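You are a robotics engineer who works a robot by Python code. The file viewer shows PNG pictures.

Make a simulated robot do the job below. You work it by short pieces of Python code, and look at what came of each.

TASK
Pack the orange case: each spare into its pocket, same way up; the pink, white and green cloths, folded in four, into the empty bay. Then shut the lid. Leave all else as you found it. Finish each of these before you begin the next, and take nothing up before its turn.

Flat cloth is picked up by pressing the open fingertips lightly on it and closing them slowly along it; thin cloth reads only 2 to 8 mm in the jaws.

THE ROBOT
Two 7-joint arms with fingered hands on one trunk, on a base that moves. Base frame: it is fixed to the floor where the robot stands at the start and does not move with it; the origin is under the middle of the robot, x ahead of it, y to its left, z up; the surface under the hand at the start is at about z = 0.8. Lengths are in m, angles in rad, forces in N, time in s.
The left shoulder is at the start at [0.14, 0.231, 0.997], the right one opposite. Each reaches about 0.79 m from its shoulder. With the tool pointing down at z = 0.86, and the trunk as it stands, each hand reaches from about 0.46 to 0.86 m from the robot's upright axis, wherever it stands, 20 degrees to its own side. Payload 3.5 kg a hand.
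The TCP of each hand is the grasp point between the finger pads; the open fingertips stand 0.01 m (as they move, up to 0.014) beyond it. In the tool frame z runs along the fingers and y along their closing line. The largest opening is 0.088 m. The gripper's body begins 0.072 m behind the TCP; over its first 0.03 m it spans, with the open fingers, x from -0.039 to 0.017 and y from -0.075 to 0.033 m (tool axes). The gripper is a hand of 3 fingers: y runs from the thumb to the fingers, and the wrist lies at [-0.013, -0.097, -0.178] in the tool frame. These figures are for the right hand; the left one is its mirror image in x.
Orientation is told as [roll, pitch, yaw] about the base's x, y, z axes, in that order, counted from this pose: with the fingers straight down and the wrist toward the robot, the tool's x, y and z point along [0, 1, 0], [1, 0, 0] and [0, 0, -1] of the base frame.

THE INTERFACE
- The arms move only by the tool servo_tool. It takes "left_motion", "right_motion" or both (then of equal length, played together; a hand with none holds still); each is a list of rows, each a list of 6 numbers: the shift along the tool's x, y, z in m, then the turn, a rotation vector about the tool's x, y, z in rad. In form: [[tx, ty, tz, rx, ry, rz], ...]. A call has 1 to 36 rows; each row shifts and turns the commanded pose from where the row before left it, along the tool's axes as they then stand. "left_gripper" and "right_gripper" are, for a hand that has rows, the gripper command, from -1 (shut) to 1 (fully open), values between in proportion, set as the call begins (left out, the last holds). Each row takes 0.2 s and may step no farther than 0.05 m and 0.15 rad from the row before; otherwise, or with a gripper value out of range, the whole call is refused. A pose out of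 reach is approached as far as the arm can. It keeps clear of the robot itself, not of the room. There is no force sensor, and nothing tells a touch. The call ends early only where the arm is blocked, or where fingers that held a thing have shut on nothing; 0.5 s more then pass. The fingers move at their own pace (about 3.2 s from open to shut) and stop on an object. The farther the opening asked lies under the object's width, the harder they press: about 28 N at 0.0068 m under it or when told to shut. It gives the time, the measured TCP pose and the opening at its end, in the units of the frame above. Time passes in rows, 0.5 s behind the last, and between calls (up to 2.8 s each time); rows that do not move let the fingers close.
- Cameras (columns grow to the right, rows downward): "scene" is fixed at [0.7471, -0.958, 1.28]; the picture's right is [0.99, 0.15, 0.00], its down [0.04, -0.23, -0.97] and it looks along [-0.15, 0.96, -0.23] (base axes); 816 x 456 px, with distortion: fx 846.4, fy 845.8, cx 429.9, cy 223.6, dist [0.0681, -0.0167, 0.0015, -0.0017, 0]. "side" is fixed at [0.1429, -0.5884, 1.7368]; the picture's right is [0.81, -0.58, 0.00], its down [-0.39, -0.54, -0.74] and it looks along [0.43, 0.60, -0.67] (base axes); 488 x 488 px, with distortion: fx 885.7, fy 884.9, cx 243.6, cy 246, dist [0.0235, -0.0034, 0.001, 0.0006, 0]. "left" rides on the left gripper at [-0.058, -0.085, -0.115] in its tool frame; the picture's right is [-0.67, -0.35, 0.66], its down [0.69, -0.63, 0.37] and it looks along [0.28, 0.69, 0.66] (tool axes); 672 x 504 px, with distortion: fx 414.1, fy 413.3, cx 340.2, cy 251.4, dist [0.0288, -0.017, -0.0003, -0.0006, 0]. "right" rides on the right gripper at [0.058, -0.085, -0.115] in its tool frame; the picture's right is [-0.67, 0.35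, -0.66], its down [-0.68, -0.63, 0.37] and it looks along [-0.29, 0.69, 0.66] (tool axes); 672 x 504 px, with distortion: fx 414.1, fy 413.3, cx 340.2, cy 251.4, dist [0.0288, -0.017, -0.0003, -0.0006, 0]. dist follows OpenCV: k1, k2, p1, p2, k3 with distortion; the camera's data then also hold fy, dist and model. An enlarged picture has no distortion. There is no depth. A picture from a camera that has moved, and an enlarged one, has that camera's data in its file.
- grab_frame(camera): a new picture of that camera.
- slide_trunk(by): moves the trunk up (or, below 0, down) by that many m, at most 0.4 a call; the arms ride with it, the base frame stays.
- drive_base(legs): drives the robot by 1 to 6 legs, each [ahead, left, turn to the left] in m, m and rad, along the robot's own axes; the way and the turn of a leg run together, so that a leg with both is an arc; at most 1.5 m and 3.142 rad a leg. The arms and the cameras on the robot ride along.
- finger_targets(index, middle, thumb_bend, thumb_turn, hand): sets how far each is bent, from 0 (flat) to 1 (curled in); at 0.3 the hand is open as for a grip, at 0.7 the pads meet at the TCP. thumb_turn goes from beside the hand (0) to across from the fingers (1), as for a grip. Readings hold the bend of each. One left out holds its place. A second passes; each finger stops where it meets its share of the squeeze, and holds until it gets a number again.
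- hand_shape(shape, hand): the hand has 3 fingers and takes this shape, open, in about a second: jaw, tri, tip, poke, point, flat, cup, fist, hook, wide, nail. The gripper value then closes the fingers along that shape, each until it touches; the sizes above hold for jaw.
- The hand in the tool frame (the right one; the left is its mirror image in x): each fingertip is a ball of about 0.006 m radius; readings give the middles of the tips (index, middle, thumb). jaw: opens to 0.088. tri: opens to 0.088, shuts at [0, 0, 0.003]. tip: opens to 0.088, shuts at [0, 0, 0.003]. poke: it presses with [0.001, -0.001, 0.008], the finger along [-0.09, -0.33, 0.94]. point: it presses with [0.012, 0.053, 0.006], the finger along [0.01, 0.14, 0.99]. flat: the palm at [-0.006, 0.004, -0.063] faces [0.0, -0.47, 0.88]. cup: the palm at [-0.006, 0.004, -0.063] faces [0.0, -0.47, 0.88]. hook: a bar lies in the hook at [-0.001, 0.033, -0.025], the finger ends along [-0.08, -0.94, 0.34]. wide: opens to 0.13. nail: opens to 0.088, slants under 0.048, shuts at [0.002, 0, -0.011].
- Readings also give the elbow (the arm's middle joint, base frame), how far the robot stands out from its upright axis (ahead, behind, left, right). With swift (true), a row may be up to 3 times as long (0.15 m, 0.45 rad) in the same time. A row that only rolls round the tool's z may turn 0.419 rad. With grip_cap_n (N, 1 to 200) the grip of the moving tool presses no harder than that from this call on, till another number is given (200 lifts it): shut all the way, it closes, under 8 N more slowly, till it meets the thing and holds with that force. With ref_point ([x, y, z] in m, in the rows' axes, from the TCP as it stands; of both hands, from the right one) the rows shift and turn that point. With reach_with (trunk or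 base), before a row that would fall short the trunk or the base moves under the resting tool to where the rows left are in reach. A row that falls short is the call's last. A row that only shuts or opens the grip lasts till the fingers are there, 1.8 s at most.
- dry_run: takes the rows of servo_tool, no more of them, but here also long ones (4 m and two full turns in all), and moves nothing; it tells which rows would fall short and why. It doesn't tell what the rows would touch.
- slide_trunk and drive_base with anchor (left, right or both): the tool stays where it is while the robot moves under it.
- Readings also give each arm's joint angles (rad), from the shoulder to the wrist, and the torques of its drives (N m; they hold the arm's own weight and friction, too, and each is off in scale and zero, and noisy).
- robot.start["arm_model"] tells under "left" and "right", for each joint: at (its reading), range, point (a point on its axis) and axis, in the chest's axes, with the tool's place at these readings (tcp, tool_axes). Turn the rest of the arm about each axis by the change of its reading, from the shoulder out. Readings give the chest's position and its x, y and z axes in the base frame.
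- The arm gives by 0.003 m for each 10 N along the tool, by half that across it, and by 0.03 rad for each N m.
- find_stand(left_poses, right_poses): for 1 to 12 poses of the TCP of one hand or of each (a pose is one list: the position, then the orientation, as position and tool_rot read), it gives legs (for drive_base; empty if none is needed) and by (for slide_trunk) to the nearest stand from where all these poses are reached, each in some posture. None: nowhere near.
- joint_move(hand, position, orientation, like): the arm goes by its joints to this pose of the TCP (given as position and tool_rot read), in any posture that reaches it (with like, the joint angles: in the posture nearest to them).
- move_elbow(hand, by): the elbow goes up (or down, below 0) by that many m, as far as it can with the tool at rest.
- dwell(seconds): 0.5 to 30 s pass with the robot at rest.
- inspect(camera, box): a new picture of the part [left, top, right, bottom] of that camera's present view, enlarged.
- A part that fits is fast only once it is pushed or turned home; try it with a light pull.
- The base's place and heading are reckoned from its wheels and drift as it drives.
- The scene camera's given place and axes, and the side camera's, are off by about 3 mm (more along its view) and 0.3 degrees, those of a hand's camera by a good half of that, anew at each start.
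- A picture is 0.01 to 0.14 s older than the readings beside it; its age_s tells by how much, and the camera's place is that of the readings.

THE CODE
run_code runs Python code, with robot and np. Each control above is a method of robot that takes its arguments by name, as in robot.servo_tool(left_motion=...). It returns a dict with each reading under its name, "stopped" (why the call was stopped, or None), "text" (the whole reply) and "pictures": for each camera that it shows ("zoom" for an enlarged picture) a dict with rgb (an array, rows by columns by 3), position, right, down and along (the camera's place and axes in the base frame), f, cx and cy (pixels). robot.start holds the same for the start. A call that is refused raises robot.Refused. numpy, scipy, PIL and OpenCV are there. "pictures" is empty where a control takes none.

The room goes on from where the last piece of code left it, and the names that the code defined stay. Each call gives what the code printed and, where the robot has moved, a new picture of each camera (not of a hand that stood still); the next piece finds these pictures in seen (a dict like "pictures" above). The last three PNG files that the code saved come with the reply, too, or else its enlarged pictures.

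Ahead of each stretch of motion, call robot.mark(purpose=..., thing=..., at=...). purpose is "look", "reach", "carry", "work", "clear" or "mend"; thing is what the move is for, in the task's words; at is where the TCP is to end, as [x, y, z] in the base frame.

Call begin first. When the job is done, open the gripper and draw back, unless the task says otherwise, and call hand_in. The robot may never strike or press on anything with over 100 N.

Request:
begin()

```text
The code runs in /workdir/runs/start0.
time_s: 0.0
left_position: [0.5104, 0.1908, 1.0904]
left_tool_rot: [0.0, 0.002, 0.002]
left_finger_gap: 0.0877
left_shape: jaw
left_bend: [0.3, 0.3, 0.3, 0.97]
left_fingertips: [[-0.0041, 0.0494, 0.0027], [0.0093, 0.0496, 0.0028], [-0.0003, -0.0493, 0.0008]]
left_joint angles: [2.29, 1.377, -1.03, 1.92, 2.396, -2.183, 1.847]
left_joint torques: [9.11, 0.16, 3.86, -2.65, -0.26, -0.07, 0.04]
left_elbow: [0.314, 0.437, 1.134]
right_position: [0.4717, -0.1592, 1.059]
right_tool_rot: [0.0, 0.002, 0.0]
right_finger_gap: 0.0877
right_shape: jaw
right_bend: [0.3, 0.3, 0.3, 0.97]
right_fingertips: [[0.0046, 0.0488, 0.0027], [-0.0091, 0.0501, 0.0025], [0.0002, -0.0504, 0.0014]]
right_joint angles: [2.363, 1.382, -1.115, 2.119, -2.176, 2.101, -2.573]
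right_joint torques: [8.24, -0.08, 4.31, -3.65, -0.33, -0.29, 0.14]
right_elbow: [0.309, -0.436, 1.143]
trunk travel left (down, up): [-0.081, 0.373]
robot x, y, heading: [0.0001, 0.0028, 0.003]
stands out: [0.57, 0.24, 0.5, 0.5]
chest position: [0.0822, 0.0001, 0.9861]
chest axes: [[0.9326, 0.0, -0.361], [0.0, 1.0, -0.0001], [0.361, 0.0001, 0.9326]]
at 0 s; pictures: scene, right, left, side
```

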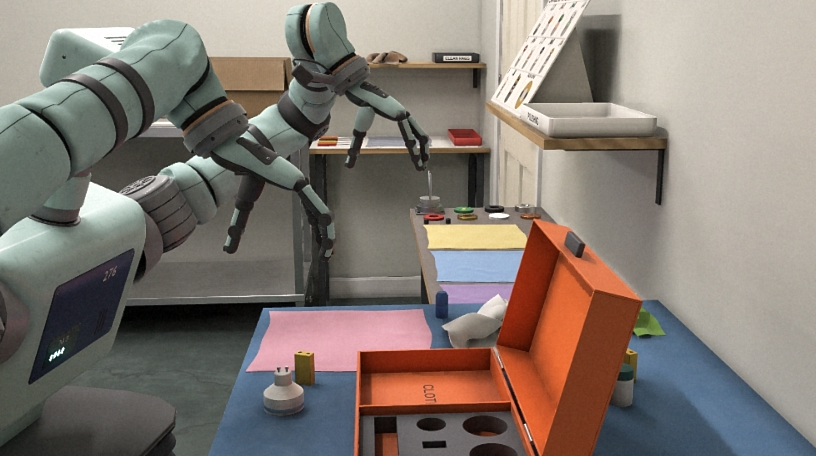

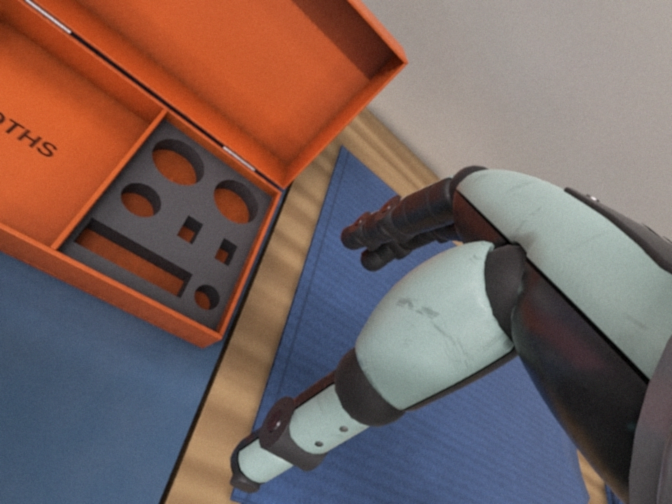

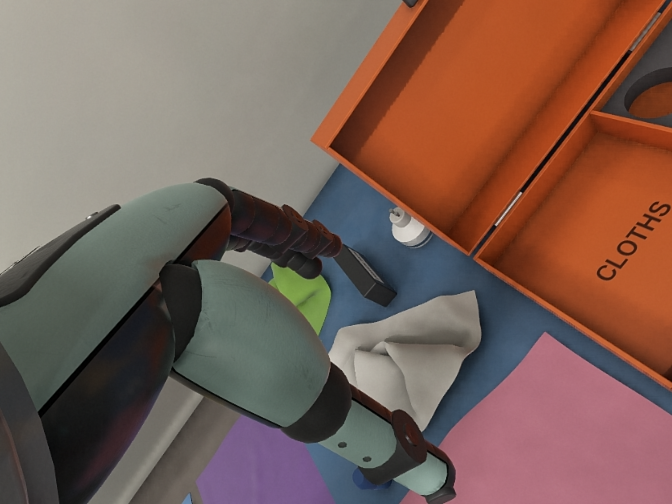

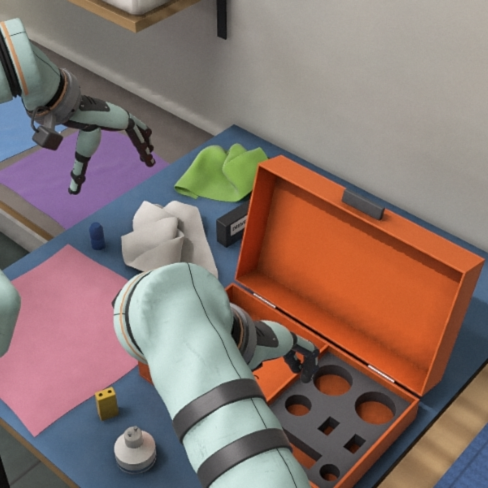

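```python
import numpy as np, cv2, json
from PIL import Image
print(robot.start.keys())
print(json.dumps(robot.start['arm_model'],default=str)[:3000])
for k,p in robot.start['pictures'].items():
    print(k,{kk:(vv if kk!='rgb' else vv.shape) for kk,vv in p.items()})
def save(a,name): Image.fromarray(np.ascontiguousarray(a).astype(np.uint8)).save(name)
r=robot.inspect(camera='scene',box=[220,270,460,456]); save(r['pictures']['zoom']['rgb'],'a.png')
print({kk:(vv if kk!='rgb' else vv.shape) for kk,vv in r['pictures']['zoom'].items()})
r=robot.inspect(camera='scene',box=[420,200,700,456]); save(r['pictures']['zoom']['rgb'],'b.png')
r=robot.inspect(camera='scene',box=[460,0,700,170]); save(r['pictures']['zoom']['rgb'],'c.png')
```

```text
dict_keys(['stopped', 'text', 'time_s', 'left_position', 'left_tool_rot', 'left_finger_gap', 'left_shape', 'left_bend', 'left_fingertips', 'left_joint angles', 'left_joint torques', 'left_elbow', 'right_position', 'right_tool_rot', 'right_finger_gap', 'right_shape', 'right_bend', 'right_fingertips', 'right_joint angles', 'right_joint torques', 'right_elbow', 'trunk travel left (down, up)', 'robot x, y, heading', 'stands out', 'chest position', 'chest axes', 'pictures', 'arm_model'])
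{"left": {"at": [2.2904, 1.37672, -1.03044, 1.92056, 2.39634, -2.18306, 1.84673], "range": [[-1.15192, 2.96706], [-0.40143, 2.56563], [-2.56563, 2.56563], [0.03491, 2.51327], [-2.86234, 2.86234], [-2.86234, 2.86234], [-3.00197, 3.00197]], "point": [[0.0353, 0.1729, 0.0], [0.0501, 0.2306, 0.0317], [0.0821, 0.2982, 0.0823], [0.1633, 0.4373, 0.2214], [0.1834, 0.3718, 0.2886], [0.201, 0.2033, 0.3838], [0.2478, 0.2033, 0.3549]], "axis": [[0.0014, -0.9553, -0.2956], [-0.6623, -0.2223, 0.7155], [-0.3541, -0.7487, -0.5604], [0.9076, -0.1306, -0.3989], [-0.0905, 0.8671, -0.4899], [-0.8636, 0.2345, -0.4464], [-0.8509, -0.0005, 0.5253]], "slides": [false, false, false, false, false, false, false], "tcp": [0.3559, 0.1907, 0.2534], "tool_axes": [[-0.0012, 1.0, -0.0009], [0.9316, 0.0015, 0.3634], [0.3634, -0.0004, -0.9316]]}, "right": {"at": [2.36248, 1.38265, -1.11509, 2.11813, -2.17677, 2.1019, -2.57209], "range": [[-1.15192, 2.96706], [-0.40143, 2.56563], [-2.56563, 2.56563], [0.03491, 2.51327], [-2.86234, 2.86234], [-2.86234, 2.86234], [-3.00197, 3.00197]], "point": [[0.0353, -0.1731, 0.0], [0.0491, -0.2304, 0.0326], [0.0787, -0.2977, 0.0851], [0.1545, -0.4357, 0.2282], [0.1695, -0.3571, 0.2811], [0.1764, -0.1721, 0.3404], [0.2232, -0.1721, 0.3115]], "axis": [[-0.0013, -0.9554, 0.2955], [0.7146, -0.2076, -0.668], [0.3269, -0.7452, 0.5813], [-0.9138, -0.0925, 0.3954], [0.0355, 0.9518, 0.3048], [0.1806, 0.7299, -0.6593], [0.851, 0.0003, -0.5253]], "slides": [false, false, false, false, false, false, false], "tcp": [0.3313, -0.1593, 0.2099], "tool_axes": [[0.0003, 1.0, 0.001], [0.9316, -0.0006, 0.3635], [0.3635, 0.0009, -0.9316]]}}
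scene {'position': array([ 0.7471, -0.958 ,  1.28  ]), 'right': array([0.9882, 0.1532, 0.    ]), 'down': array([ 0.035 , -0.2257, -0.9736]), 'along': array([-0.1492,  0.9621, -0.2284]), 'f': 846.4, 'cx': 429.9, 'cy': 223.6, 'fy': 845.8, 'dist': array([ 0.0681, -0.0167,  0.0015, -0.0017,  0.    ]), 'model': 'radial', 'age_s': 0.111, 'rgb': (456, 816, 3)}
right {'position': array([ 0.3868, -0.1011,  1.1745]), 'right': array([ 0.3489, -0.6709,  0.6544]), 'down': array([-0.6309, -0.6845, -0.3653]), 'along': array([ 0.693 , -0.2854, -0.6621]), 'f': 414.1, 'cx': 340.2, 'cy': 251.4, 'fy': 413.3, 'dist': array([ 0.0288, -0.017 , -0.0003, -0.0006,  0.    ]), 'model': 'radial', 'age_s': 0.028, 'rgb': (504, 672, 3)}
left {'position': array([0.4241, 0.1322, 1.2058]), 'right': array([-0.3493, -0.6705, -0.6545]), 'down': array([-0.6307,  0.6848, -0.365 ]), 'along': array([ 0.693 ,  0.2854, -0.6621]), 'f': 414.1, 'cx': 340.2, 'cy': 251.4, 'fy': 413.3, 'dist': array([ 0.0288, -0.017 , -0.0003, -0.0006,  0.    ]), 'model': 'radial', 'age_s': 0.029, 'rgb': (504, 672, 3)}
side {'position': array([ 0.1429, -0.5884,  1.7368]), 'right': array([ 0.813 , -0.5823,  0.    ]), 'down': array([-0.3893, -0.5436, -0.7436]), 'along': array([ 0.433 ,  0.6046, -0.6686]), 'f': 885.7, 'cx': 243.6, 'cy': 246.0, 'fy': 884.9, 'dist': array([ 0.0235, -0.0034,  0.001 ,  0.0006,  0.    ]), 'model': 'radial', 'age_s': 0.071, 'rgb': (488, 488, 3)}
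{'position': array([ 0.7471, -0.958 ,  1.28  ]), 'right': array([0.9882, 0.1532, 0.    ]), 'down': array([ 0.035 , -0.2257, -0.9736]), 'along': array([-0.1492,  0.9621, -0.2284]), 'f': 2070.4, 'cx': 626.4, 'cy': -112.9, 'age_s': 0.111, 'rgb': (453, 816, 3)}
at 0 s; pictures: a.png, b.png, c.png
```

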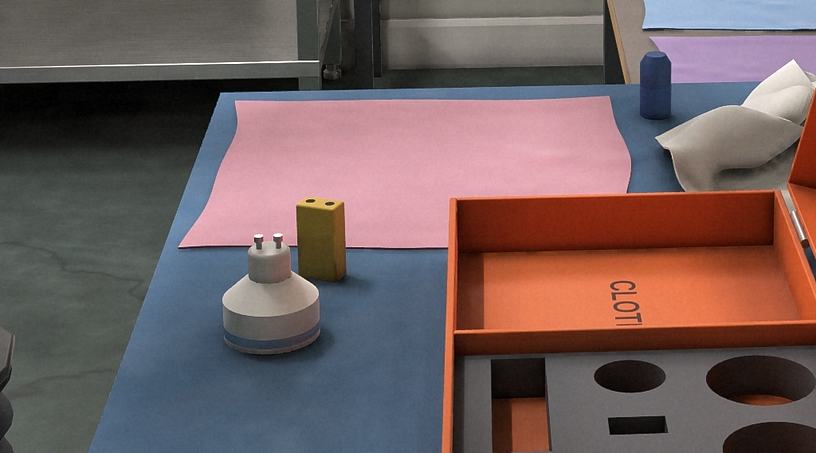

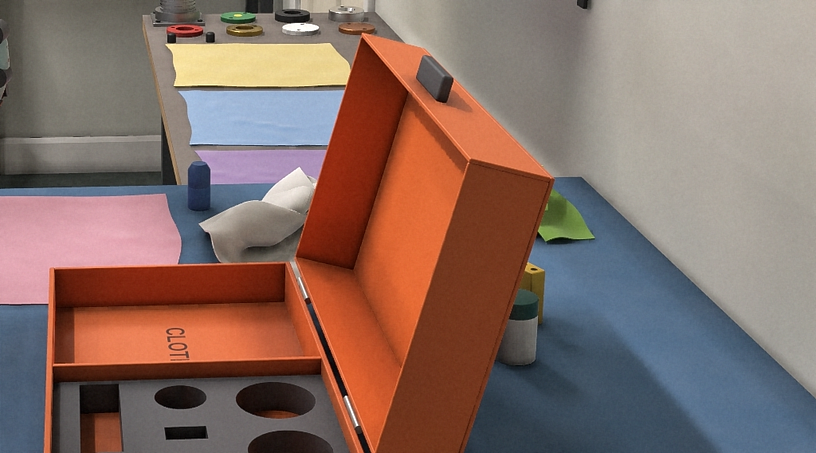

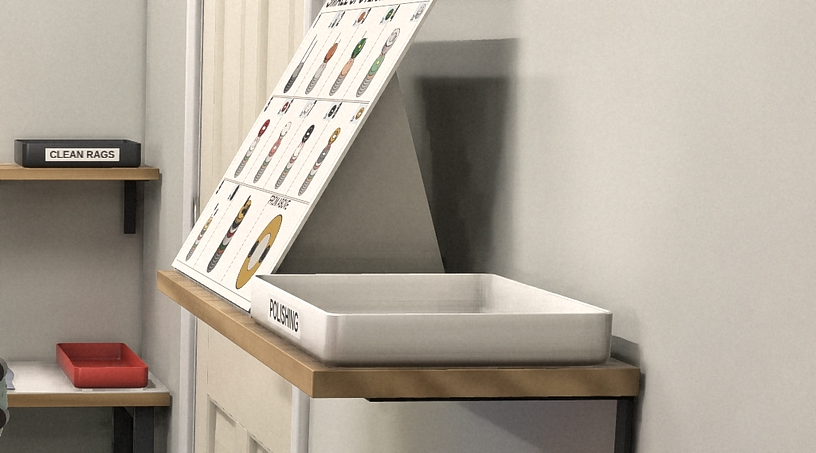

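```python
r=robot.inspect(camera='side',box=[60,100,300,340]); save(r['pictures']['zoom']['rgb'],'a.png')
r=robot.inspect(camera='left',box=[250,130,520,400]); save(r['pictures']['zoom']['rgb'],'b.png')
r=robot.inspect(camera='right',box=[30,90,310,360]); save(r['pictures']['zoom']['rgb'],'c.png')
```

```text
at 0 s; pictures: a.png, b.png, c.png
```

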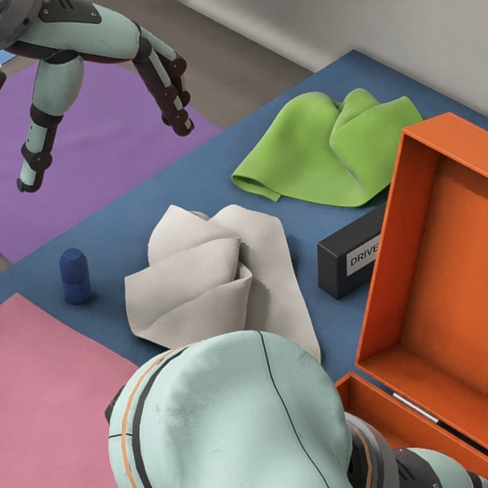

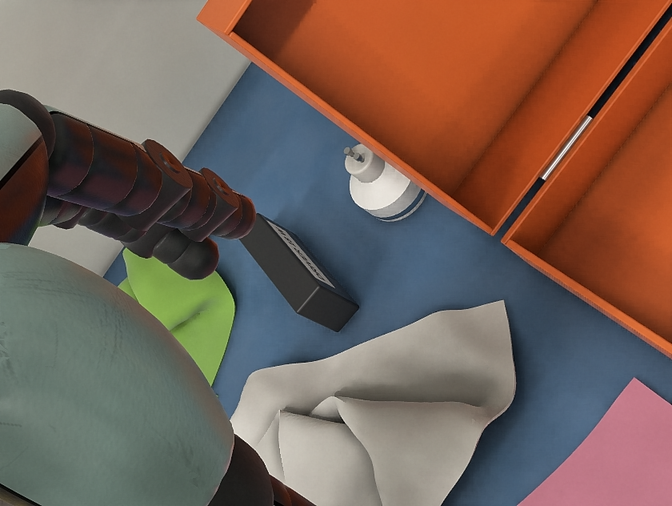

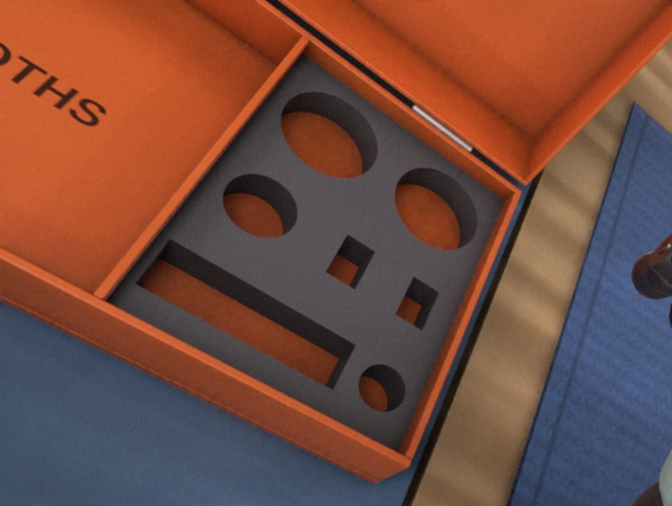

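```python
from scipy.spatial.transform import Rotation as Rot
def ray(p,u,v):
    f=p['f']; fy=p.get('fy',f)
    if 'dist' in p and p['dist'] is not None:
        K=np.array([[f,0,p['cx']],[0,fy,p['cy']],[0,0,1.]])
        x,y=cv2.undistortPoints(np.array([[[u,v]]],float),K,np.array(p['dist'],float))[0,0]
    else:
        x=(u-p['cx'])/f; y=(v-p['cy'])/fy
    d=np.array(p['along'])+x*np.array(p['right'])+y*np.array(p['down'])
    return np.array(p['position'],float),d/np.linalg.norm(d)
def onz(p,u,v,z):
    o,d=ray(p,u,v); return o+d*(z-o[2])/d[2]
def proj(p,X):
    X=np.atleast_2d(np.array(X,float))-np.array(p['position'])
    Rm=np.array([p['right'],p['down'],p['along']],float)
    c=X@np.linalg.inv(Rm) if False else np.linalg.solve(Rm.T,X.T).T
    x=c[:,0]/c[:,2]; y=c[:,1]/c[:,2]
    if 'dist' in p and p['dist'] is not None:
        k1,k2,p1,p2,k3=p['dist']; r2=x*x+y*y
        s=1+k1*r2+k2*r2*r2+k3*r2**3
        x,y=x*s+2*p1*x*y+p2*(r2+2*x*x), y*s+p1*(r2+2*y*y)+2*p2*x*y
    return np.stack([p['f']*x+p['cx'],p.get('fy',p['f'])*y+p['cy']],1)
def tri(*obs):
    A=np.zeros((3,3));b=np.zeros(3);rs=[]
    for p,u,v in obs:
        o,d=ray(p,u,v); M=np.eye(3)-np.outer(d,d); A+=M;b+=M@o; rs.append((o,M))
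    X=np.linalg.solve(A,b)
    return X.round(4),[round(float(np.linalg.norm(M@(X-o))),4) for o,M in rs]
def zoom(cam,box,name=None):
    p=robot.inspect(camera=cam,box=[int(b) for b in box])['pictures']['zoom']
    if name: save(p['rgb'],name)
    return p
def crop(p,box,s,name,grid=None,pts=None):
    l,t,r,b=box
    im=cv2.resize(np.ascontiguousarray(p['rgb'][t:b,l:r]),None,fx=s,fy=s,interpolation=cv2.INTER_CUBIC)
    if grid:
        for u in range((l//grid+1)*grid,r,grid):
            x=int((u-l+.5)*s); cv2.line(im,(x,0),(x,8),(255,255,0),1); cv2.putText(im,str(u),(x-12,20),0,0.4,(255,255,0),1)
        for v in range((t//grid+1)*grid,b,grid):
            y=int((v-t+.5)*s); cv2.line(im,(0,y),(8,y),(255,255,0),1); cv2.putText(im,str(v),(10,y+4),0,0.4,(255,255,0),1)
    if pts is not None:
        for u,v in pts: cv2.circle(im,(int((u-l+.5)*s),int((v-t+.5)*s)),2,(0,255,0),-1)
    save(im,name)
S0=robot.start['pictures']
def ortho(p,x0,x1,y0,y1,z,res=0.001,name=None,grid=0.05):
    xs=np.arange(x1,x0,-res); ys=np.arange(y1,y0,-res)
    X,Y=np.meshgrid(xs,ys,indexing='ij')
    P=np.stack([X.ravel(),Y.ravel(),np.full(X.size,z)],1)
    uv=proj(p,P).reshape(X.shape+(2,)).astype(np.float32)
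    front=((P-p['position'])@p['along']).reshape(X.shape)>0.02
    im=cv2.remap(np.ascontiguousarray(p['rgb']),uv[...,0],uv[...,1],cv2.INTER_CUBIC)
    im[~front]=0
    if grid:
        for x in np.arange(np.ceil(x0/grid)*grid,x1,grid):
            r=int(round((x1-x)/res)); ov=im.copy(); cv2.line(ov,(0,r),(im.shape[1],r),(255,255,0),1); im=cv2.addWeighted(ov,.3,im,.7,0); cv2.putText(im,'%.2f'%x,(0,r-2),0,0.4,(255,255,0),1)
        for y in np.arange(np.ceil(y0/grid)*grid,y1,grid):
            c=int(round((y1-y)/res)); ov=im.copy(); cv2.line(ov,(c,0),(c,im.shape[0]),(255,255,0),1); im=cv2.addWeighted(ov,.3,im,.7,0); cv2.putText(im,'%.2f'%y,(c+2,12),0,0.4,(255,255,0),1)
    if name: save(im,name)
    return im
sc,sd,L0,R0=S0['scene'],S0['side'],S0['left'],S0['right']
print('pink near right corner',tri((sc,247,371),(sd,35,435)))
print('pink far left corner',tri((sc,423,309),(sd,68,244)))
print('table far left',tri((sc,658,301),(sd,234,125)))
print('lid right top',tri((sc,642,300),(sd,485,260),(R0,408,62)))
print('lid left top',tri((sc,535,219),(sd,259,163),(L0,311,139)))
crop(sc,(230,200,680,456),2.5,'a.png',20)
crop(sd,(0,100,488,488),2.2,'b.png',20)
```

```text
pink near right corner (array([0.3206, 0.1161, 0.8029]), [0.0024, 0.0024])
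pink far left corner (array([0.523 , 0.4201, 0.802 ]), [0.0024, 0.0024])
table far left (array([0.9309, 0.5445, 0.7973]), [0.0025, 0.0025])
lid right top (array([ 0.8297, -0.1306,  1.0129]), [0.0024, 0.0067, 0.0072])
lid left top (array([0.7186, 0.1795, 1.0265]), [0.0053, 0.0019, 0.0071])
at 0 s; pictures: a.png, b.png
```

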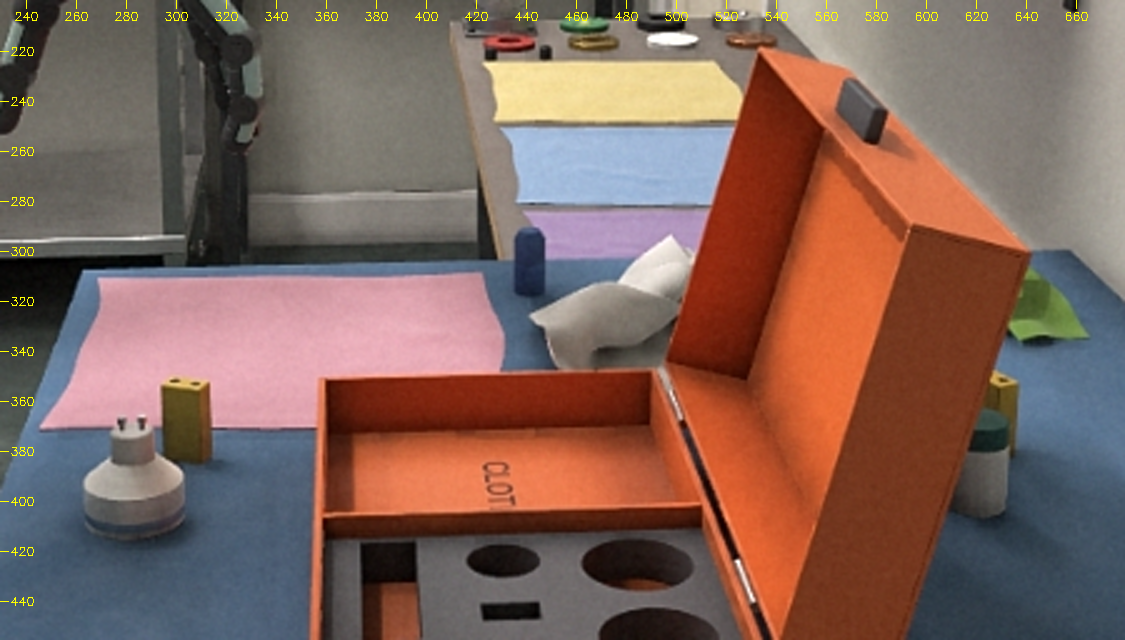

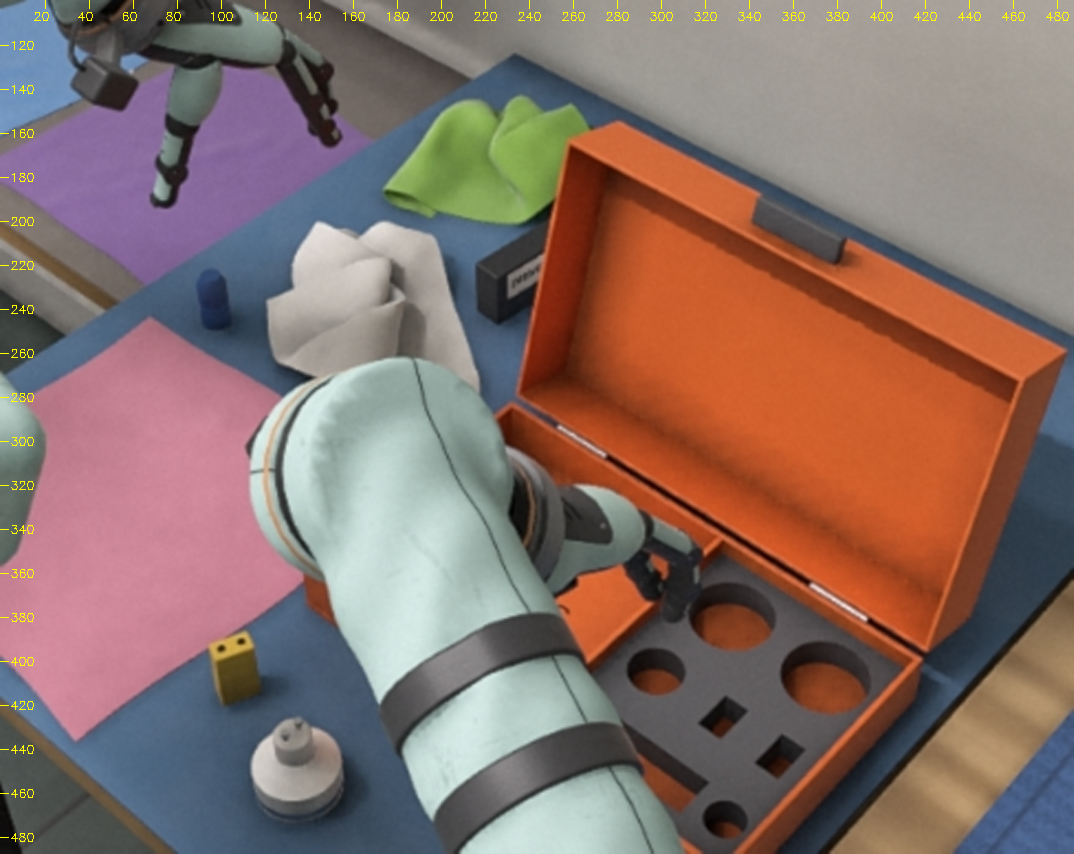

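```python
ortho(sd,0.2,1.05,-0.35,0.65,0.8,name='a.png')
ortho(sc,0.2,1.05,-0.35,0.65,0.8,name='b.png')
a=ortho(L0,0.2,1.05,-0.35,0.65,0.8);b=ortho(R0,0.2,1.05,-0.35,0.65,0.8)
a[:,620:]=b[:,620:]; save(a,'c.png')
```

```text
at 0 s; pictures: a.png, b.png, c.png
```

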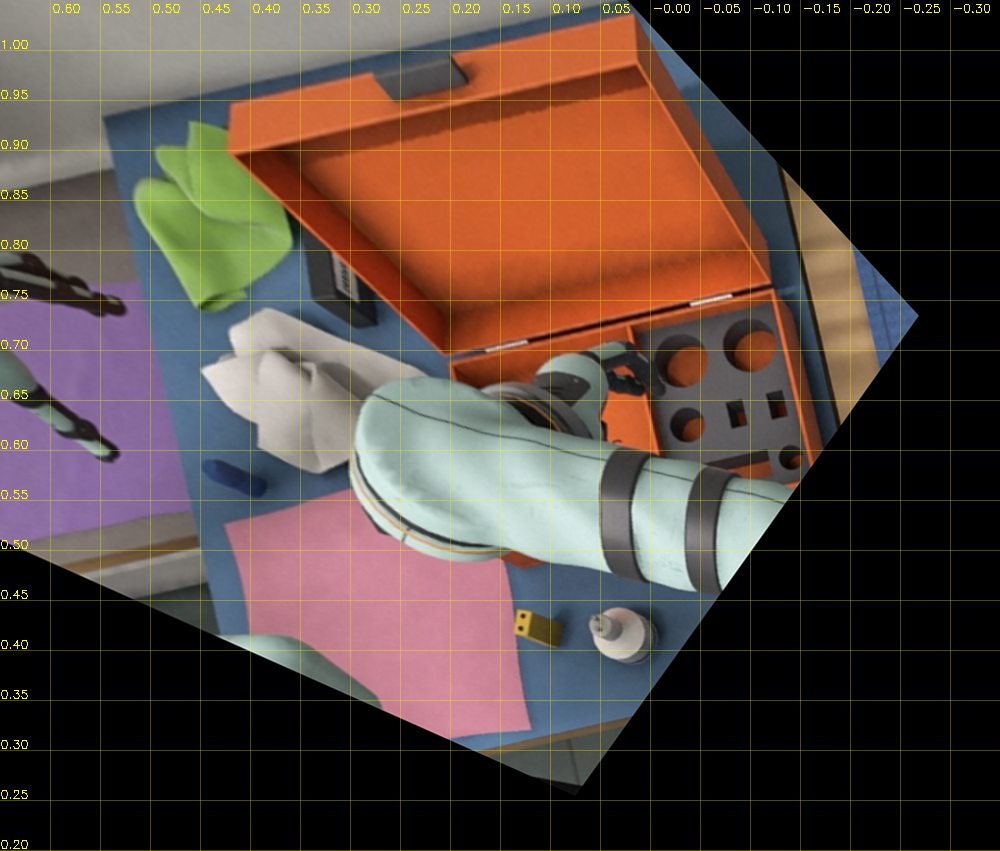

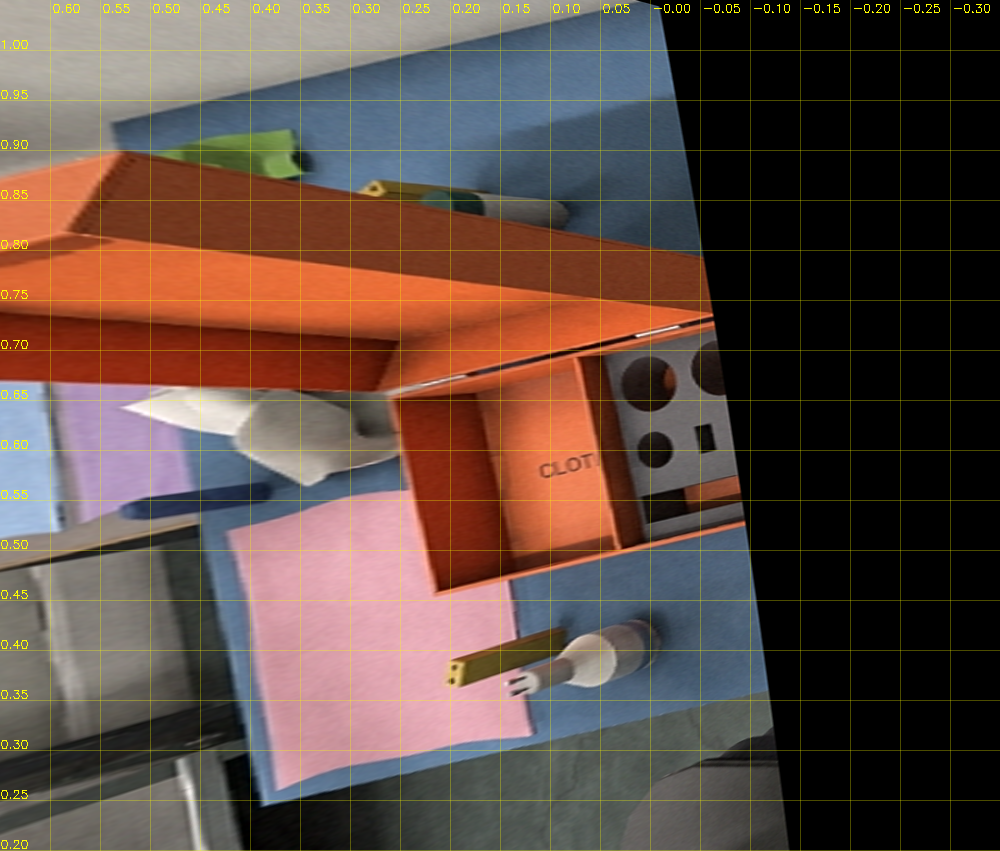

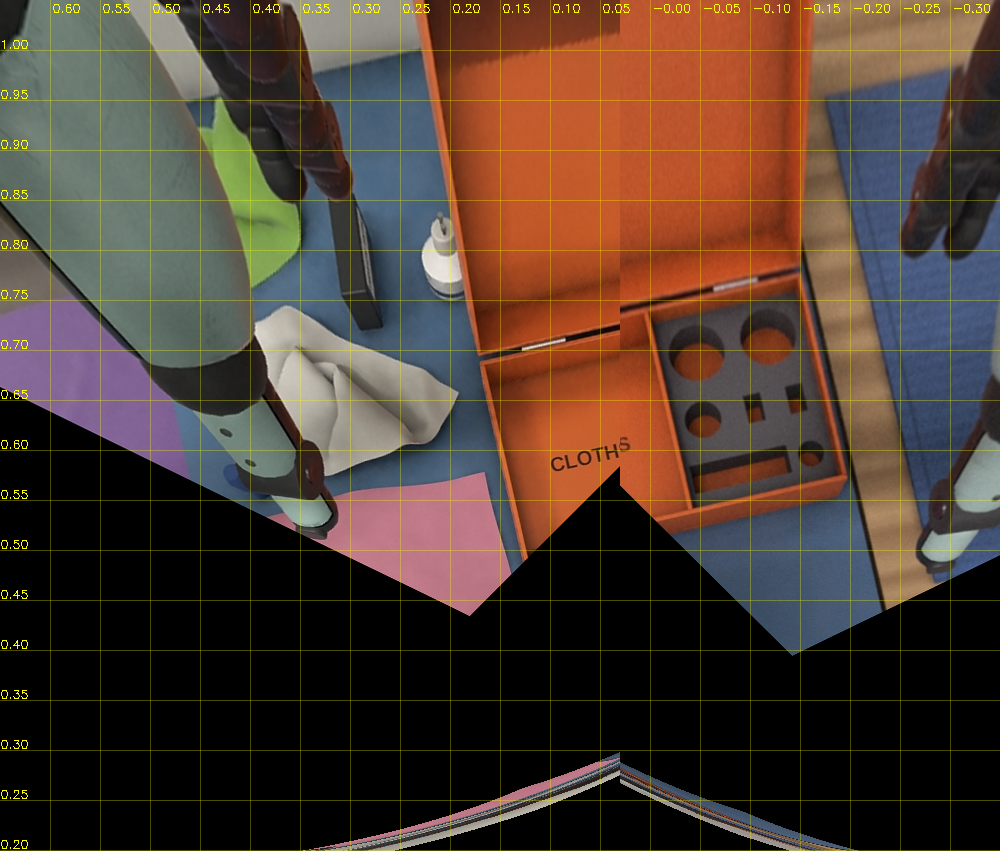

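```python
Z={}
Z['sc_front']=zoom('scene',[240,340,376,420],'a.png')
Z['sd_front']=zoom('side',[80,380,180,480],'b.png')
Z['sc_back']=zoom('scene',[560,335,696,415],'c.png')
for k,p in Z.items(): print(k,p['rgb'].shape,p['f'],p['cx'],p['cy'])
```

```text
sc_front (453, 816, 3) 4800.1 1094.8 -656.2
sd_front (488, 488, 3) 4324.7 797.9 -653.4
sc_back (453, 816, 3) 4795.1 -708.1 -626.4
at 0 s; pictures: a.png, b.png, c.png
```

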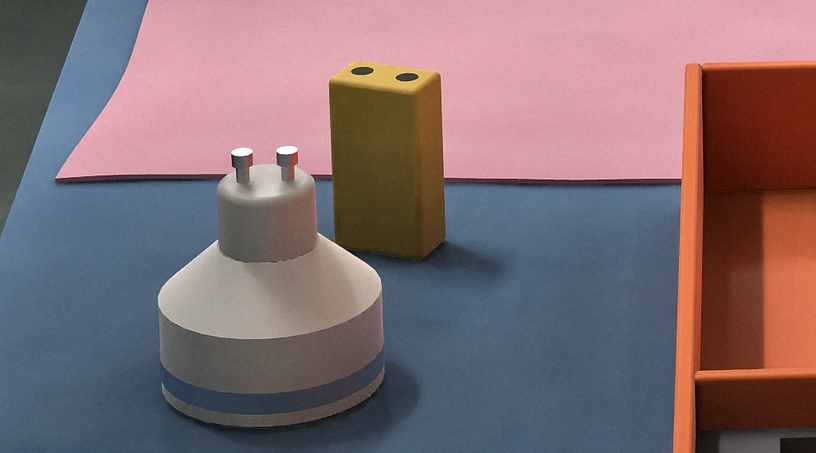

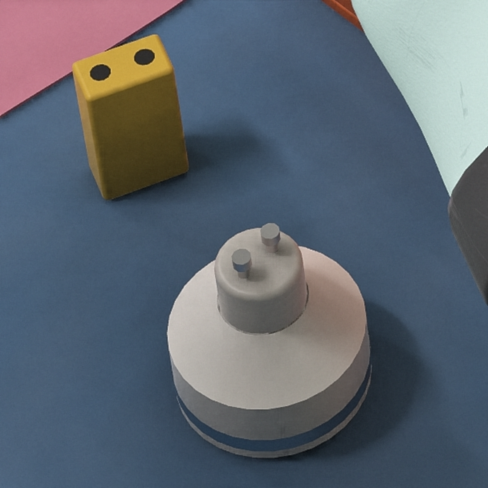

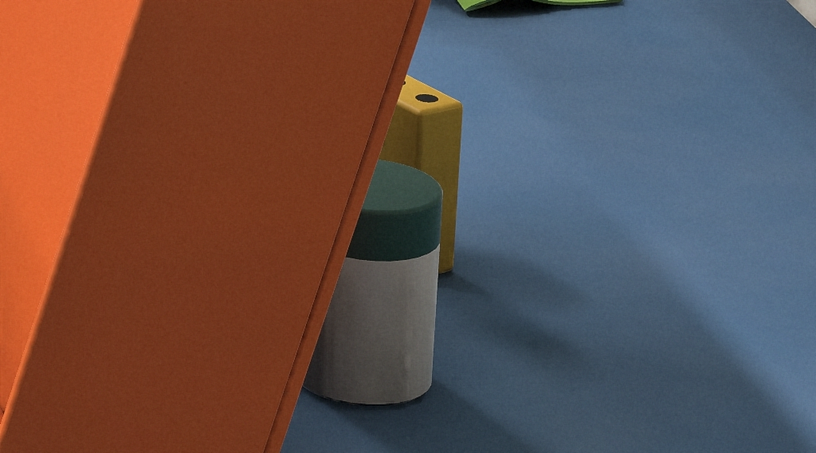

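```python
Z['sc_pock']=zoom('scene',[350,360,530,456],'a.png')
Z['sd_pock']=zoom('side',[270,338,420,488],'b.png')
Z['r_pock']=zoom('right',[45,100,300,350],'c.png')
for k,p in Z.items(): print(k,p['rgb'].shape,p['f'],p['cx'],p['cy'])
```

```text
sc_front (453, 816, 3) 4800.1 1094.8 -656.2
sd_front (488, 488, 3) 4324.7 797.9 -653.4
sc_back (453, 816, 3) 4795.1 -708.1 -626.4
sc_pock (453, 816, 3) 3848.3 361.7 -608.5
sd_pock (488, 488, 3) 2885.5 -85.8 -299.4
r_pock (506, 672, 3) 838.6 671.8 305.7
at 0 s; pictures: a.png, b.png, c.png
```

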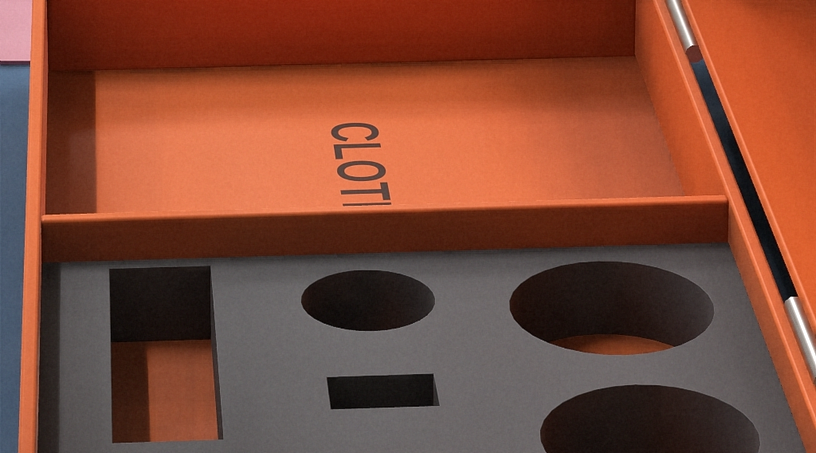

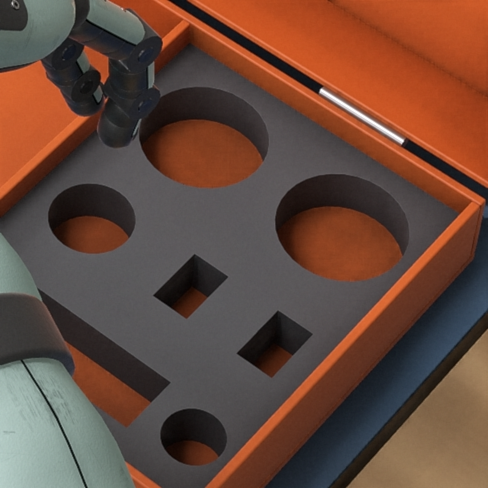

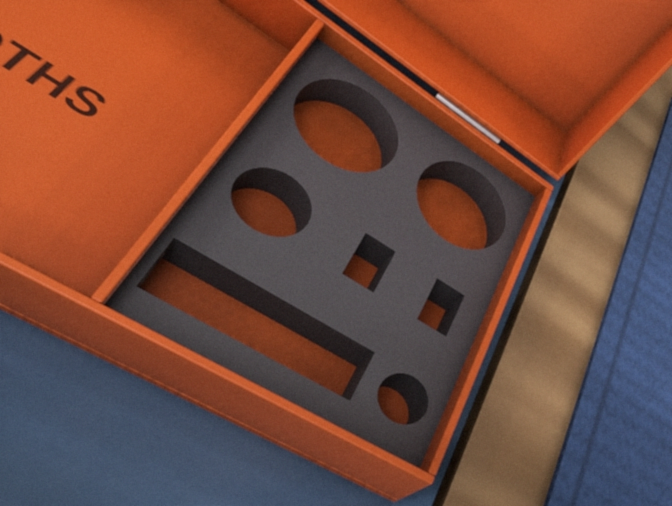

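```python
Z['l_mid']=zoom('left',[310,180,570,375],'a.png')
Z['sd_left']=zoom('side',[50,180,270,320],'b.png')
Z['sc_left']=zoom('scene',[400,270,560,370],'c.png')
for k,p in Z.items(): print(k,p['rgb'].shape,p['f'],p['cx'],p['cy'])
```

```text
sc_front (453, 816, 3) 4800.1 1094.8 -656.2
sd_front (488, 488, 3) 4324.7 797.9 -653.4
sc_back (453, 816, 3) 4795.1 -708.1 -626.4
sc_pock (453, 816, 3) 3848.3 361.7 -608.5
sd_pock (488, 488, 3) 2885.5 -85.8 -299.4
r_pock (506, 672, 3) 838.6 671.8 305.7
l_mid (506, 672, 3) 1073.5 79.0 185.2
sd_left (488, 488, 3) 1965.9 429.3 235.1
sc_left (453, 816, 3) 3840.9 180.9 -210.4
at 0 s; pictures: a.png, b.png, c.png
```

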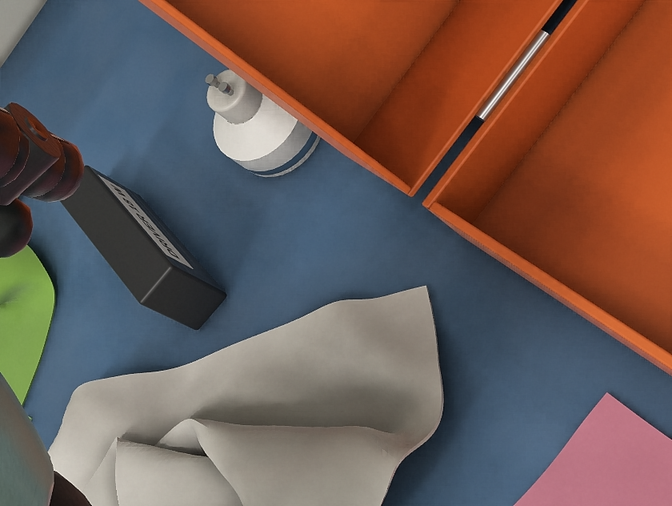

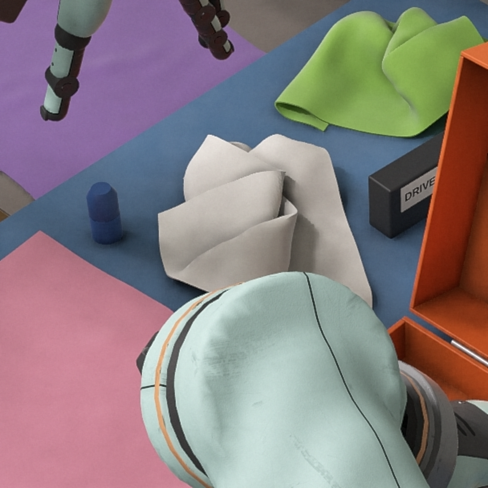

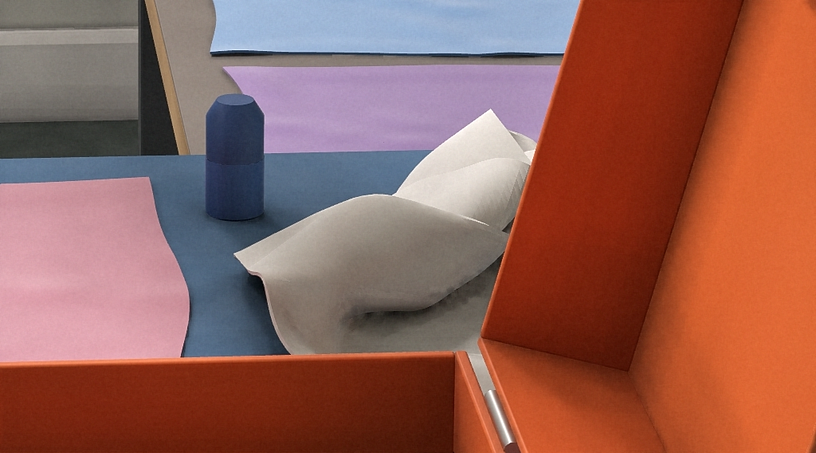

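```python
from scipy.optimize import least_squares
for k in S0: Z[k]=S0[k]
camof=lambda k:{'sc':'scene','sd':'side','l':'left','r':'right'}.get(k.split('_')[0],k)
OBS={
'p1fl':[('sc_pock',433,374),('sd_pock',194,254),('r_pock',366,234)],
'p1fr':[('sc_pock',439,405),('sd_pock',228,277),('r_pock',391,249)],
'p1nr':[('sc_pock',332,409),('sd_pock',187,318),('r_pock',375,291)],
'p1nl':[('sc_pock',327,377),('sd_pock',153,295),('r_pock',342,274)],
'p2fl':[('sd_pock',278,310),('r_pock',438,279)],
'p2fr':[('sd_pock',312,334),('r_pock',464,294)],
'p2nr':[('sd_pock',272,377),('r_pock',446,335)],
'p2nl':[('sd_pock',237,352),('r_pock',417,318)],
'lfl':[('sc_pock',210,266),('r_pock',173,238)],
'lnl':[('sc_pock',109,268),('r_pock',136,286)],
'lfr':[('sd_pock',170,382),('r_pock',374,352)],
'lnr':[('sd_pock',128,426),('r_pock',349,399)],
'foamc':[('sc_pock',728,243),('sd_pock',190,43)],
'y1a':[('sc_front',362,71),('sd_front',100,72)],
'y1b':[('sc_front',406.5,77),('sd_front',144,57)],
'b1a':[('sc_front',242,151),('sd_front',241,257)],
'b1b':[('sc_front',287,149),('sd_front',270.5,230)],
'pinkfl':[('sc_left',149,177),('sd_left',40,230)],
'bluetop':[('sc_left',235,100),('sd_left',100,189)],
'lidhl':[('sc_left',479,339),('sd_left',410,308),('l_mid',412,196)],
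'caselb':[('sc_left',466,351),('sd_left',406,317),('l_mid',426,207)],
'drv_tl':[('sd_left',369,177),('l_mid',139,303)],
'drv_tr':[('sd_left',389,191),('l_mid',170,268)],
'drv_br':[('sd_left',391,238),('l_mid',227,294)],
'drv_bl':[('sd_left',370,223),('l_mid',196,331)],
'pinknr':[('scene',246,371.3),('side',34.5,435.5)],
'lidrt':[('scene',641.5,300.5),('side',484,259.5),('right',408,62)],
'lidlt':[('scene',533.5,219),('side',258.5,164),('left',311,139)],
'tablefl':[('scene',658,299.5),('side',233.5,124)],
'hingeL1':[('sc_left',490,391),('l_mid',481,117)],
}
def adj(p,c):
    q=dict(p); Rm=Rot.from_rotvec(c[3:]).as_matrix()
    q['position']=np.array(p['position'])+c[:3]
    for k in('right','down','along'): q[k]=Rm@np.array(p[k])
    return q
cams=['scene','side','left','right']; sig={'scene':(.003,.005),'side':(.003,.005),'left':(.0017,.003),'right':(.0017,.003)}
names=list(OBS)
X0=np.array([tri(*[(Z[k],u,v) for k,u,v in OBS[n]])[0] for n in names])
def res(x):
    C={c:x[6*i:6*i+6] for i,c in enumerate(cams)}; X=x[24:].reshape(-1,3); r=[]
    for n,P in zip(names,X):
        for k,u,v in OBS[n]:
            r+=list((proj(adj(Z[k],C[camof(k)]),P)[0]-[u,v])/(1.0 if '_' in k else 0.8))
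    for c in cams: r+=list(C[c][:3]/sig[c][0])+list(C[c][3:]/sig[c][1])
    return np.array(r)
s=least_squares(res,np.r_[np.zeros(24),X0.ravel()],loss='soft_l1')
C={c:s.x[6*i:6*i+6] for i,c in enumerate(cams)}
for c in cams: print(c,C[c].round(4))
PT=dict(zip(names,s.x[24:].reshape(-1,3)))
r=res(s.x);i=0
for n in names:
    m=2*len(OBS[n]);print(n,PT[n].round(4),r[i:i+m].round(1));i+=m
```

```text
scene [-0.0005  0.0017  0.      0.0045  0.0013 -0.0001]
side [-0.     -0.0021  0.0018  0.0012  0.0015  0.0009]
left [ 0.0051 -0.0006 -0.0036  0.0002 -0.0018 -0.0016]
right [-0.0029  0.0007  0.0013 -0.0009 -0.0001  0.0023]
p1fl [ 0.6302 -0.0925  0.831 ] [-0.4  0.1  0.4  0.2 -0.1 -1.5]
p1fr [ 0.6338 -0.1068  0.8303] [ 0.1  0.4 -2.8 -1.6  1.7  1. ]
p1nr [ 0.6087 -0.1142  0.8313] [ 0.4 -0.4  0.3  0.2 -0.7  1.1]
p1nl [ 0.6048 -0.0984  0.8312] [-0.1  0.  -0.1  0.4  0.2 -0.6]
p2fl [ 0.6389 -0.1317  0.8316] [-0.2  0.4  0.2 -0.5]
p2fr [ 0.6434 -0.1465  0.8299] [ 0.3 -0.5 -0.4  0.8]
p2nr [ 0.6182 -0.1524  0.83  ] [ 0.2 -0.3 -0.2  0.4]
p2nl [ 0.6144 -0.1366  0.8305] [-0.1  0.1  0.1 -0.2]
lfl [ 0.5646 -0.0433  0.8316] [-0.3  0.2  0.1 -0.5]
lnl [ 0.5391 -0.0493  0.8321] [ 0.3 -0.1 -0.1  0.5]
lfr [ 0.5855 -0.1323  0.8306] [ 0.1 -0.1 -0.1  0.2]
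lnr [ 0.5611 -0.1377  0.8297] [-0.  0.  0. -0.]
foamc [ 0.6978 -0.0082  0.8313] [ 0.  -0.  -0.   0.1]
y1a [0.4057 0.0908 0.8509] [ 0.2 -0.2 -0.1  0.3]
y1b [0.4174 0.0885 0.8509] [ 0.  -0.  -0.   0.1]
b1a [0.4028 0.0112 0.8626] [-0.4  0.3  0.1 -0.5]
b1b [0.4126 0.0137 0.8628] [ 0.1 -0.1 -0.1  0.2]
pinkfl [0.5213 0.4171 0.8091] [ 0.2 -0.1 -0.1  0.4]
bluetop [0.5584 0.3865 0.851 ] [-0.2  0.2  0.2 -0.5]
lidhl [0.666  0.1657 0.848 ] [ 0.2 -0.2  0.1  0.6  0.   0.1]
caselb [0.6617 0.165  0.8437] [-0.9  0.8 -0.5 -0.4 -1.2 -1.1]
drv_tl [0.7136 0.2828 0.8561] [ 0. -0.  0.  0.]
drv_tr [0.7159 0.2621 0.8562] [-0.2  0.5 -0.3 -0.2]
drv_br [0.7159 0.2603 0.8145] [ 0.1 -0.1  0.1  0. ]
drv_bl [0.7135 0.2832 0.8131] [-0.   0.1 -0.  -0. ]
pinknr [0.3187 0.1141 0.8088] [ 0.3 -0.2 -0.1  0.3]
lidrt [ 0.8307 -0.1258  1.0157] [ -0.6   0.2   3.3   1.2  -0.2 -15.6]
lidlt [0.7138 0.1752 1.0326] [ 0.3 -3.8  0.6 -3.5  8.4  0.7]
tablefl [0.9273 0.5419 0.8065] [-0.2  0.2  0.1 -0.2]
hingeL1 [0.6724 0.1275 0.8463] [ 0.4 -0.3  0.5  0.3]
at 0 s; pictures: none, as the robot has not moved
```

```python
R00=np.array([[0,1,0],[1,0,0],[0,0,-1.]]).T
def Rof(rpy): return Rot.from_euler('xyz',rpy).as_matrix()@R00
def rpyof(R): return Rot.from_matrix(R@R00.T).as_euler('xyz')
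ST=dict(robot.start)
def pose(h,st=None):
    st=st or ST
    return np.array(st[h+'_position']),Rof(st[h+'_tool_rot'])
def tips(h,st=None):
    st=st or ST
    p,R=pose(h,st); return p+np.array(st[h+'_fingertips'])@R.T
def mark_pts(p,P,name,rad=0.006,s=1):
    im=np.ascontiguousarray(p['rgb']).copy()
    if s!=1: im=cv2.resize(im,None,fx=s,fy=s,interpolation=cv2.INTER_CUBIC)
    for X,(u,v) in zip(np.atleast_2d(P),proj(p,P)):
        d=(X-p['position'])@p['along']
        cv2.circle(im,(int(round(((u+.5)*s-.5)*16)),int(round(((v+.5)*s-.5)*16))),int(16*max(1,s*rad*p['f']/d)),(0,255,0),1,cv2.LINE_AA,4)
    if name: save(im,name)
    return im
Z['sc_tipR']=zoom('scene',[205,190,350,272]); Z['sc_tipL']=zoom('scene',[320,110,456,186]); Z['sd_tipL']=zoom('side',[60,105,170,205])
mark_pts(Z['sc_tipR'],tips('right'),'a.png');mark_pts(Z['sc_tipL'],tips('left'),'b.png');mark_pts(Z['sd_tipL'],tips('left'),'c.png')
print(robot.start['text'])
```

```text
time_s: 0.0
left_position: [0.5104, 0.1908, 1.0904]
left_tool_rot: [0.0, 0.002, 0.002]
left_finger_gap: 0.0877
left_shape: jaw
left_bend: [0.3, 0.3, 0.3, 0.97]
left_fingertips: [[-0.0041, 0.0494, 0.0027], [0.0093, 0.0496, 0.0028], [-0.0003, -0.0493, 0.0008]]
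left_joint angles: [2.29, 1.377, -1.03, 1.92, 2.396, -2.183, 1.847]
left_joint torques: [9.11, 0.16, 3.86, -2.65, -0.26, -0.07, 0.04]
left_elbow: [0.314, 0.437, 1.134]
right_position: [0.4717, -0.1592, 1.059]
right_tool_rot: [0.0, 0.002, 0.0]
right_finger_gap: 0.0877
right_shape: jaw
right_bend: [0.3, 0.3, 0.3, 0.97]
right_fingertips: [[0.0046, 0.0488, 0.0027], [-0.0091, 0.0501, 0.0025], [0.0002, -0.0504, 0.0014]]
right_joint angles: [2.363, 1.382, -1.115, 2.119, -2.176, 2.101, -2.573]
right_joint torques: [8.24, -0.08, 4.31, -3.65, -0.33, -0.29, 0.14]
right_elbow: [0.309, -0.436, 1.143]
trunk travel left (down, up): [-0.081, 0.373]
robot x, y, heading: [0.0001, 0.0028, 0.003]
stands out: [0.57, 0.24, 0.5, 0.5]
chest position: [0.0822, 0.0001, 0.9861]
chest axes: [[0.9326, 0.0, -0.361], [0.0, 1.0, -0.0001], [0.361, 0.0001, 0.9326]]
at 0 s; pictures: a.png, b.png, c.png
```

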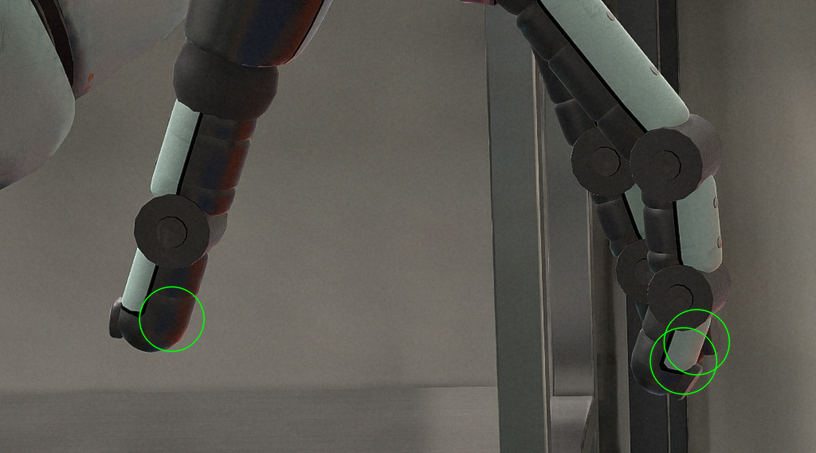

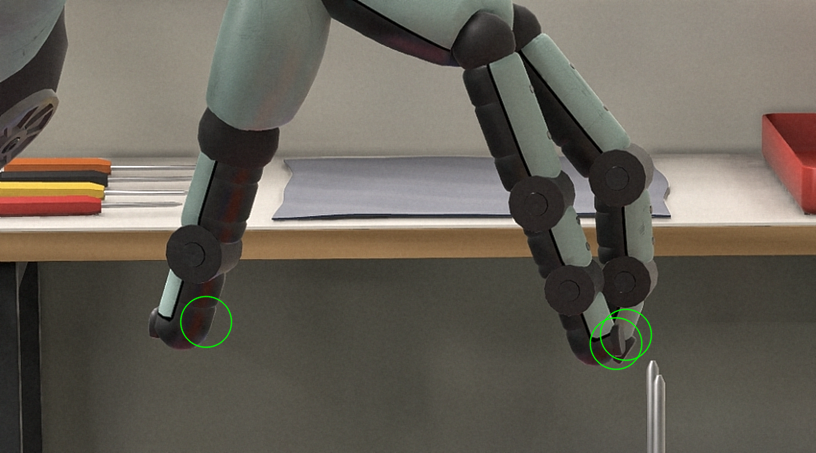

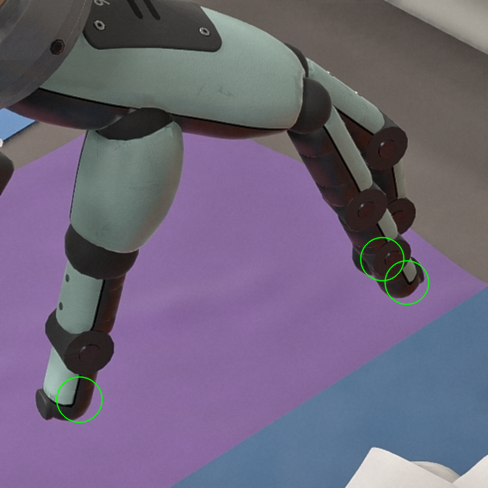

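```python
Z['r_th']=zoom('right',[200,400,340,504]); Z['r_fi']=zoom('right',[320,190,450,290]);Z['l_th']=zoom('left',[350,400,490,504]); Z['l_fi']=zoom('left',[240,195,370,295])
a=mark_pts(Z['r_th'],tips('right'),None);b=mark_pts(Z['r_fi'],tips('right'),None);save(np.hstack([a,b]),'a.png')
a=mark_pts(Z['l_th'],tips('left'),None);b=mark_pts(Z['l_fi'],tips('left'),None);save(np.hstack([a,b]),'b.png')
for k in ['r_th','r_fi']: print(k,proj(Z[k],tips('right')).round(1))
for k in ['l_th','l_fi']: print(k,proj(Z[k],tips('left')).round(1))
```

```text
r_th [[ 727.4 -759.3]
 [ 828.4 -669.2]
 [ 238.5  317. ]]
r_fi [[ 167.8  259.4]
 [ 273.4  353.6]
 [-343.4 1384.7]]
l_th [[-117.9 -764.2]
 [-209.9 -668.3]
 [ 356.1  277.6]]
l_fi [[ 439.3  228.7]
 [ 343.   329. ]
 [ 935.1 1318.6]]
at 0 s; pictures: a.png, b.png
```

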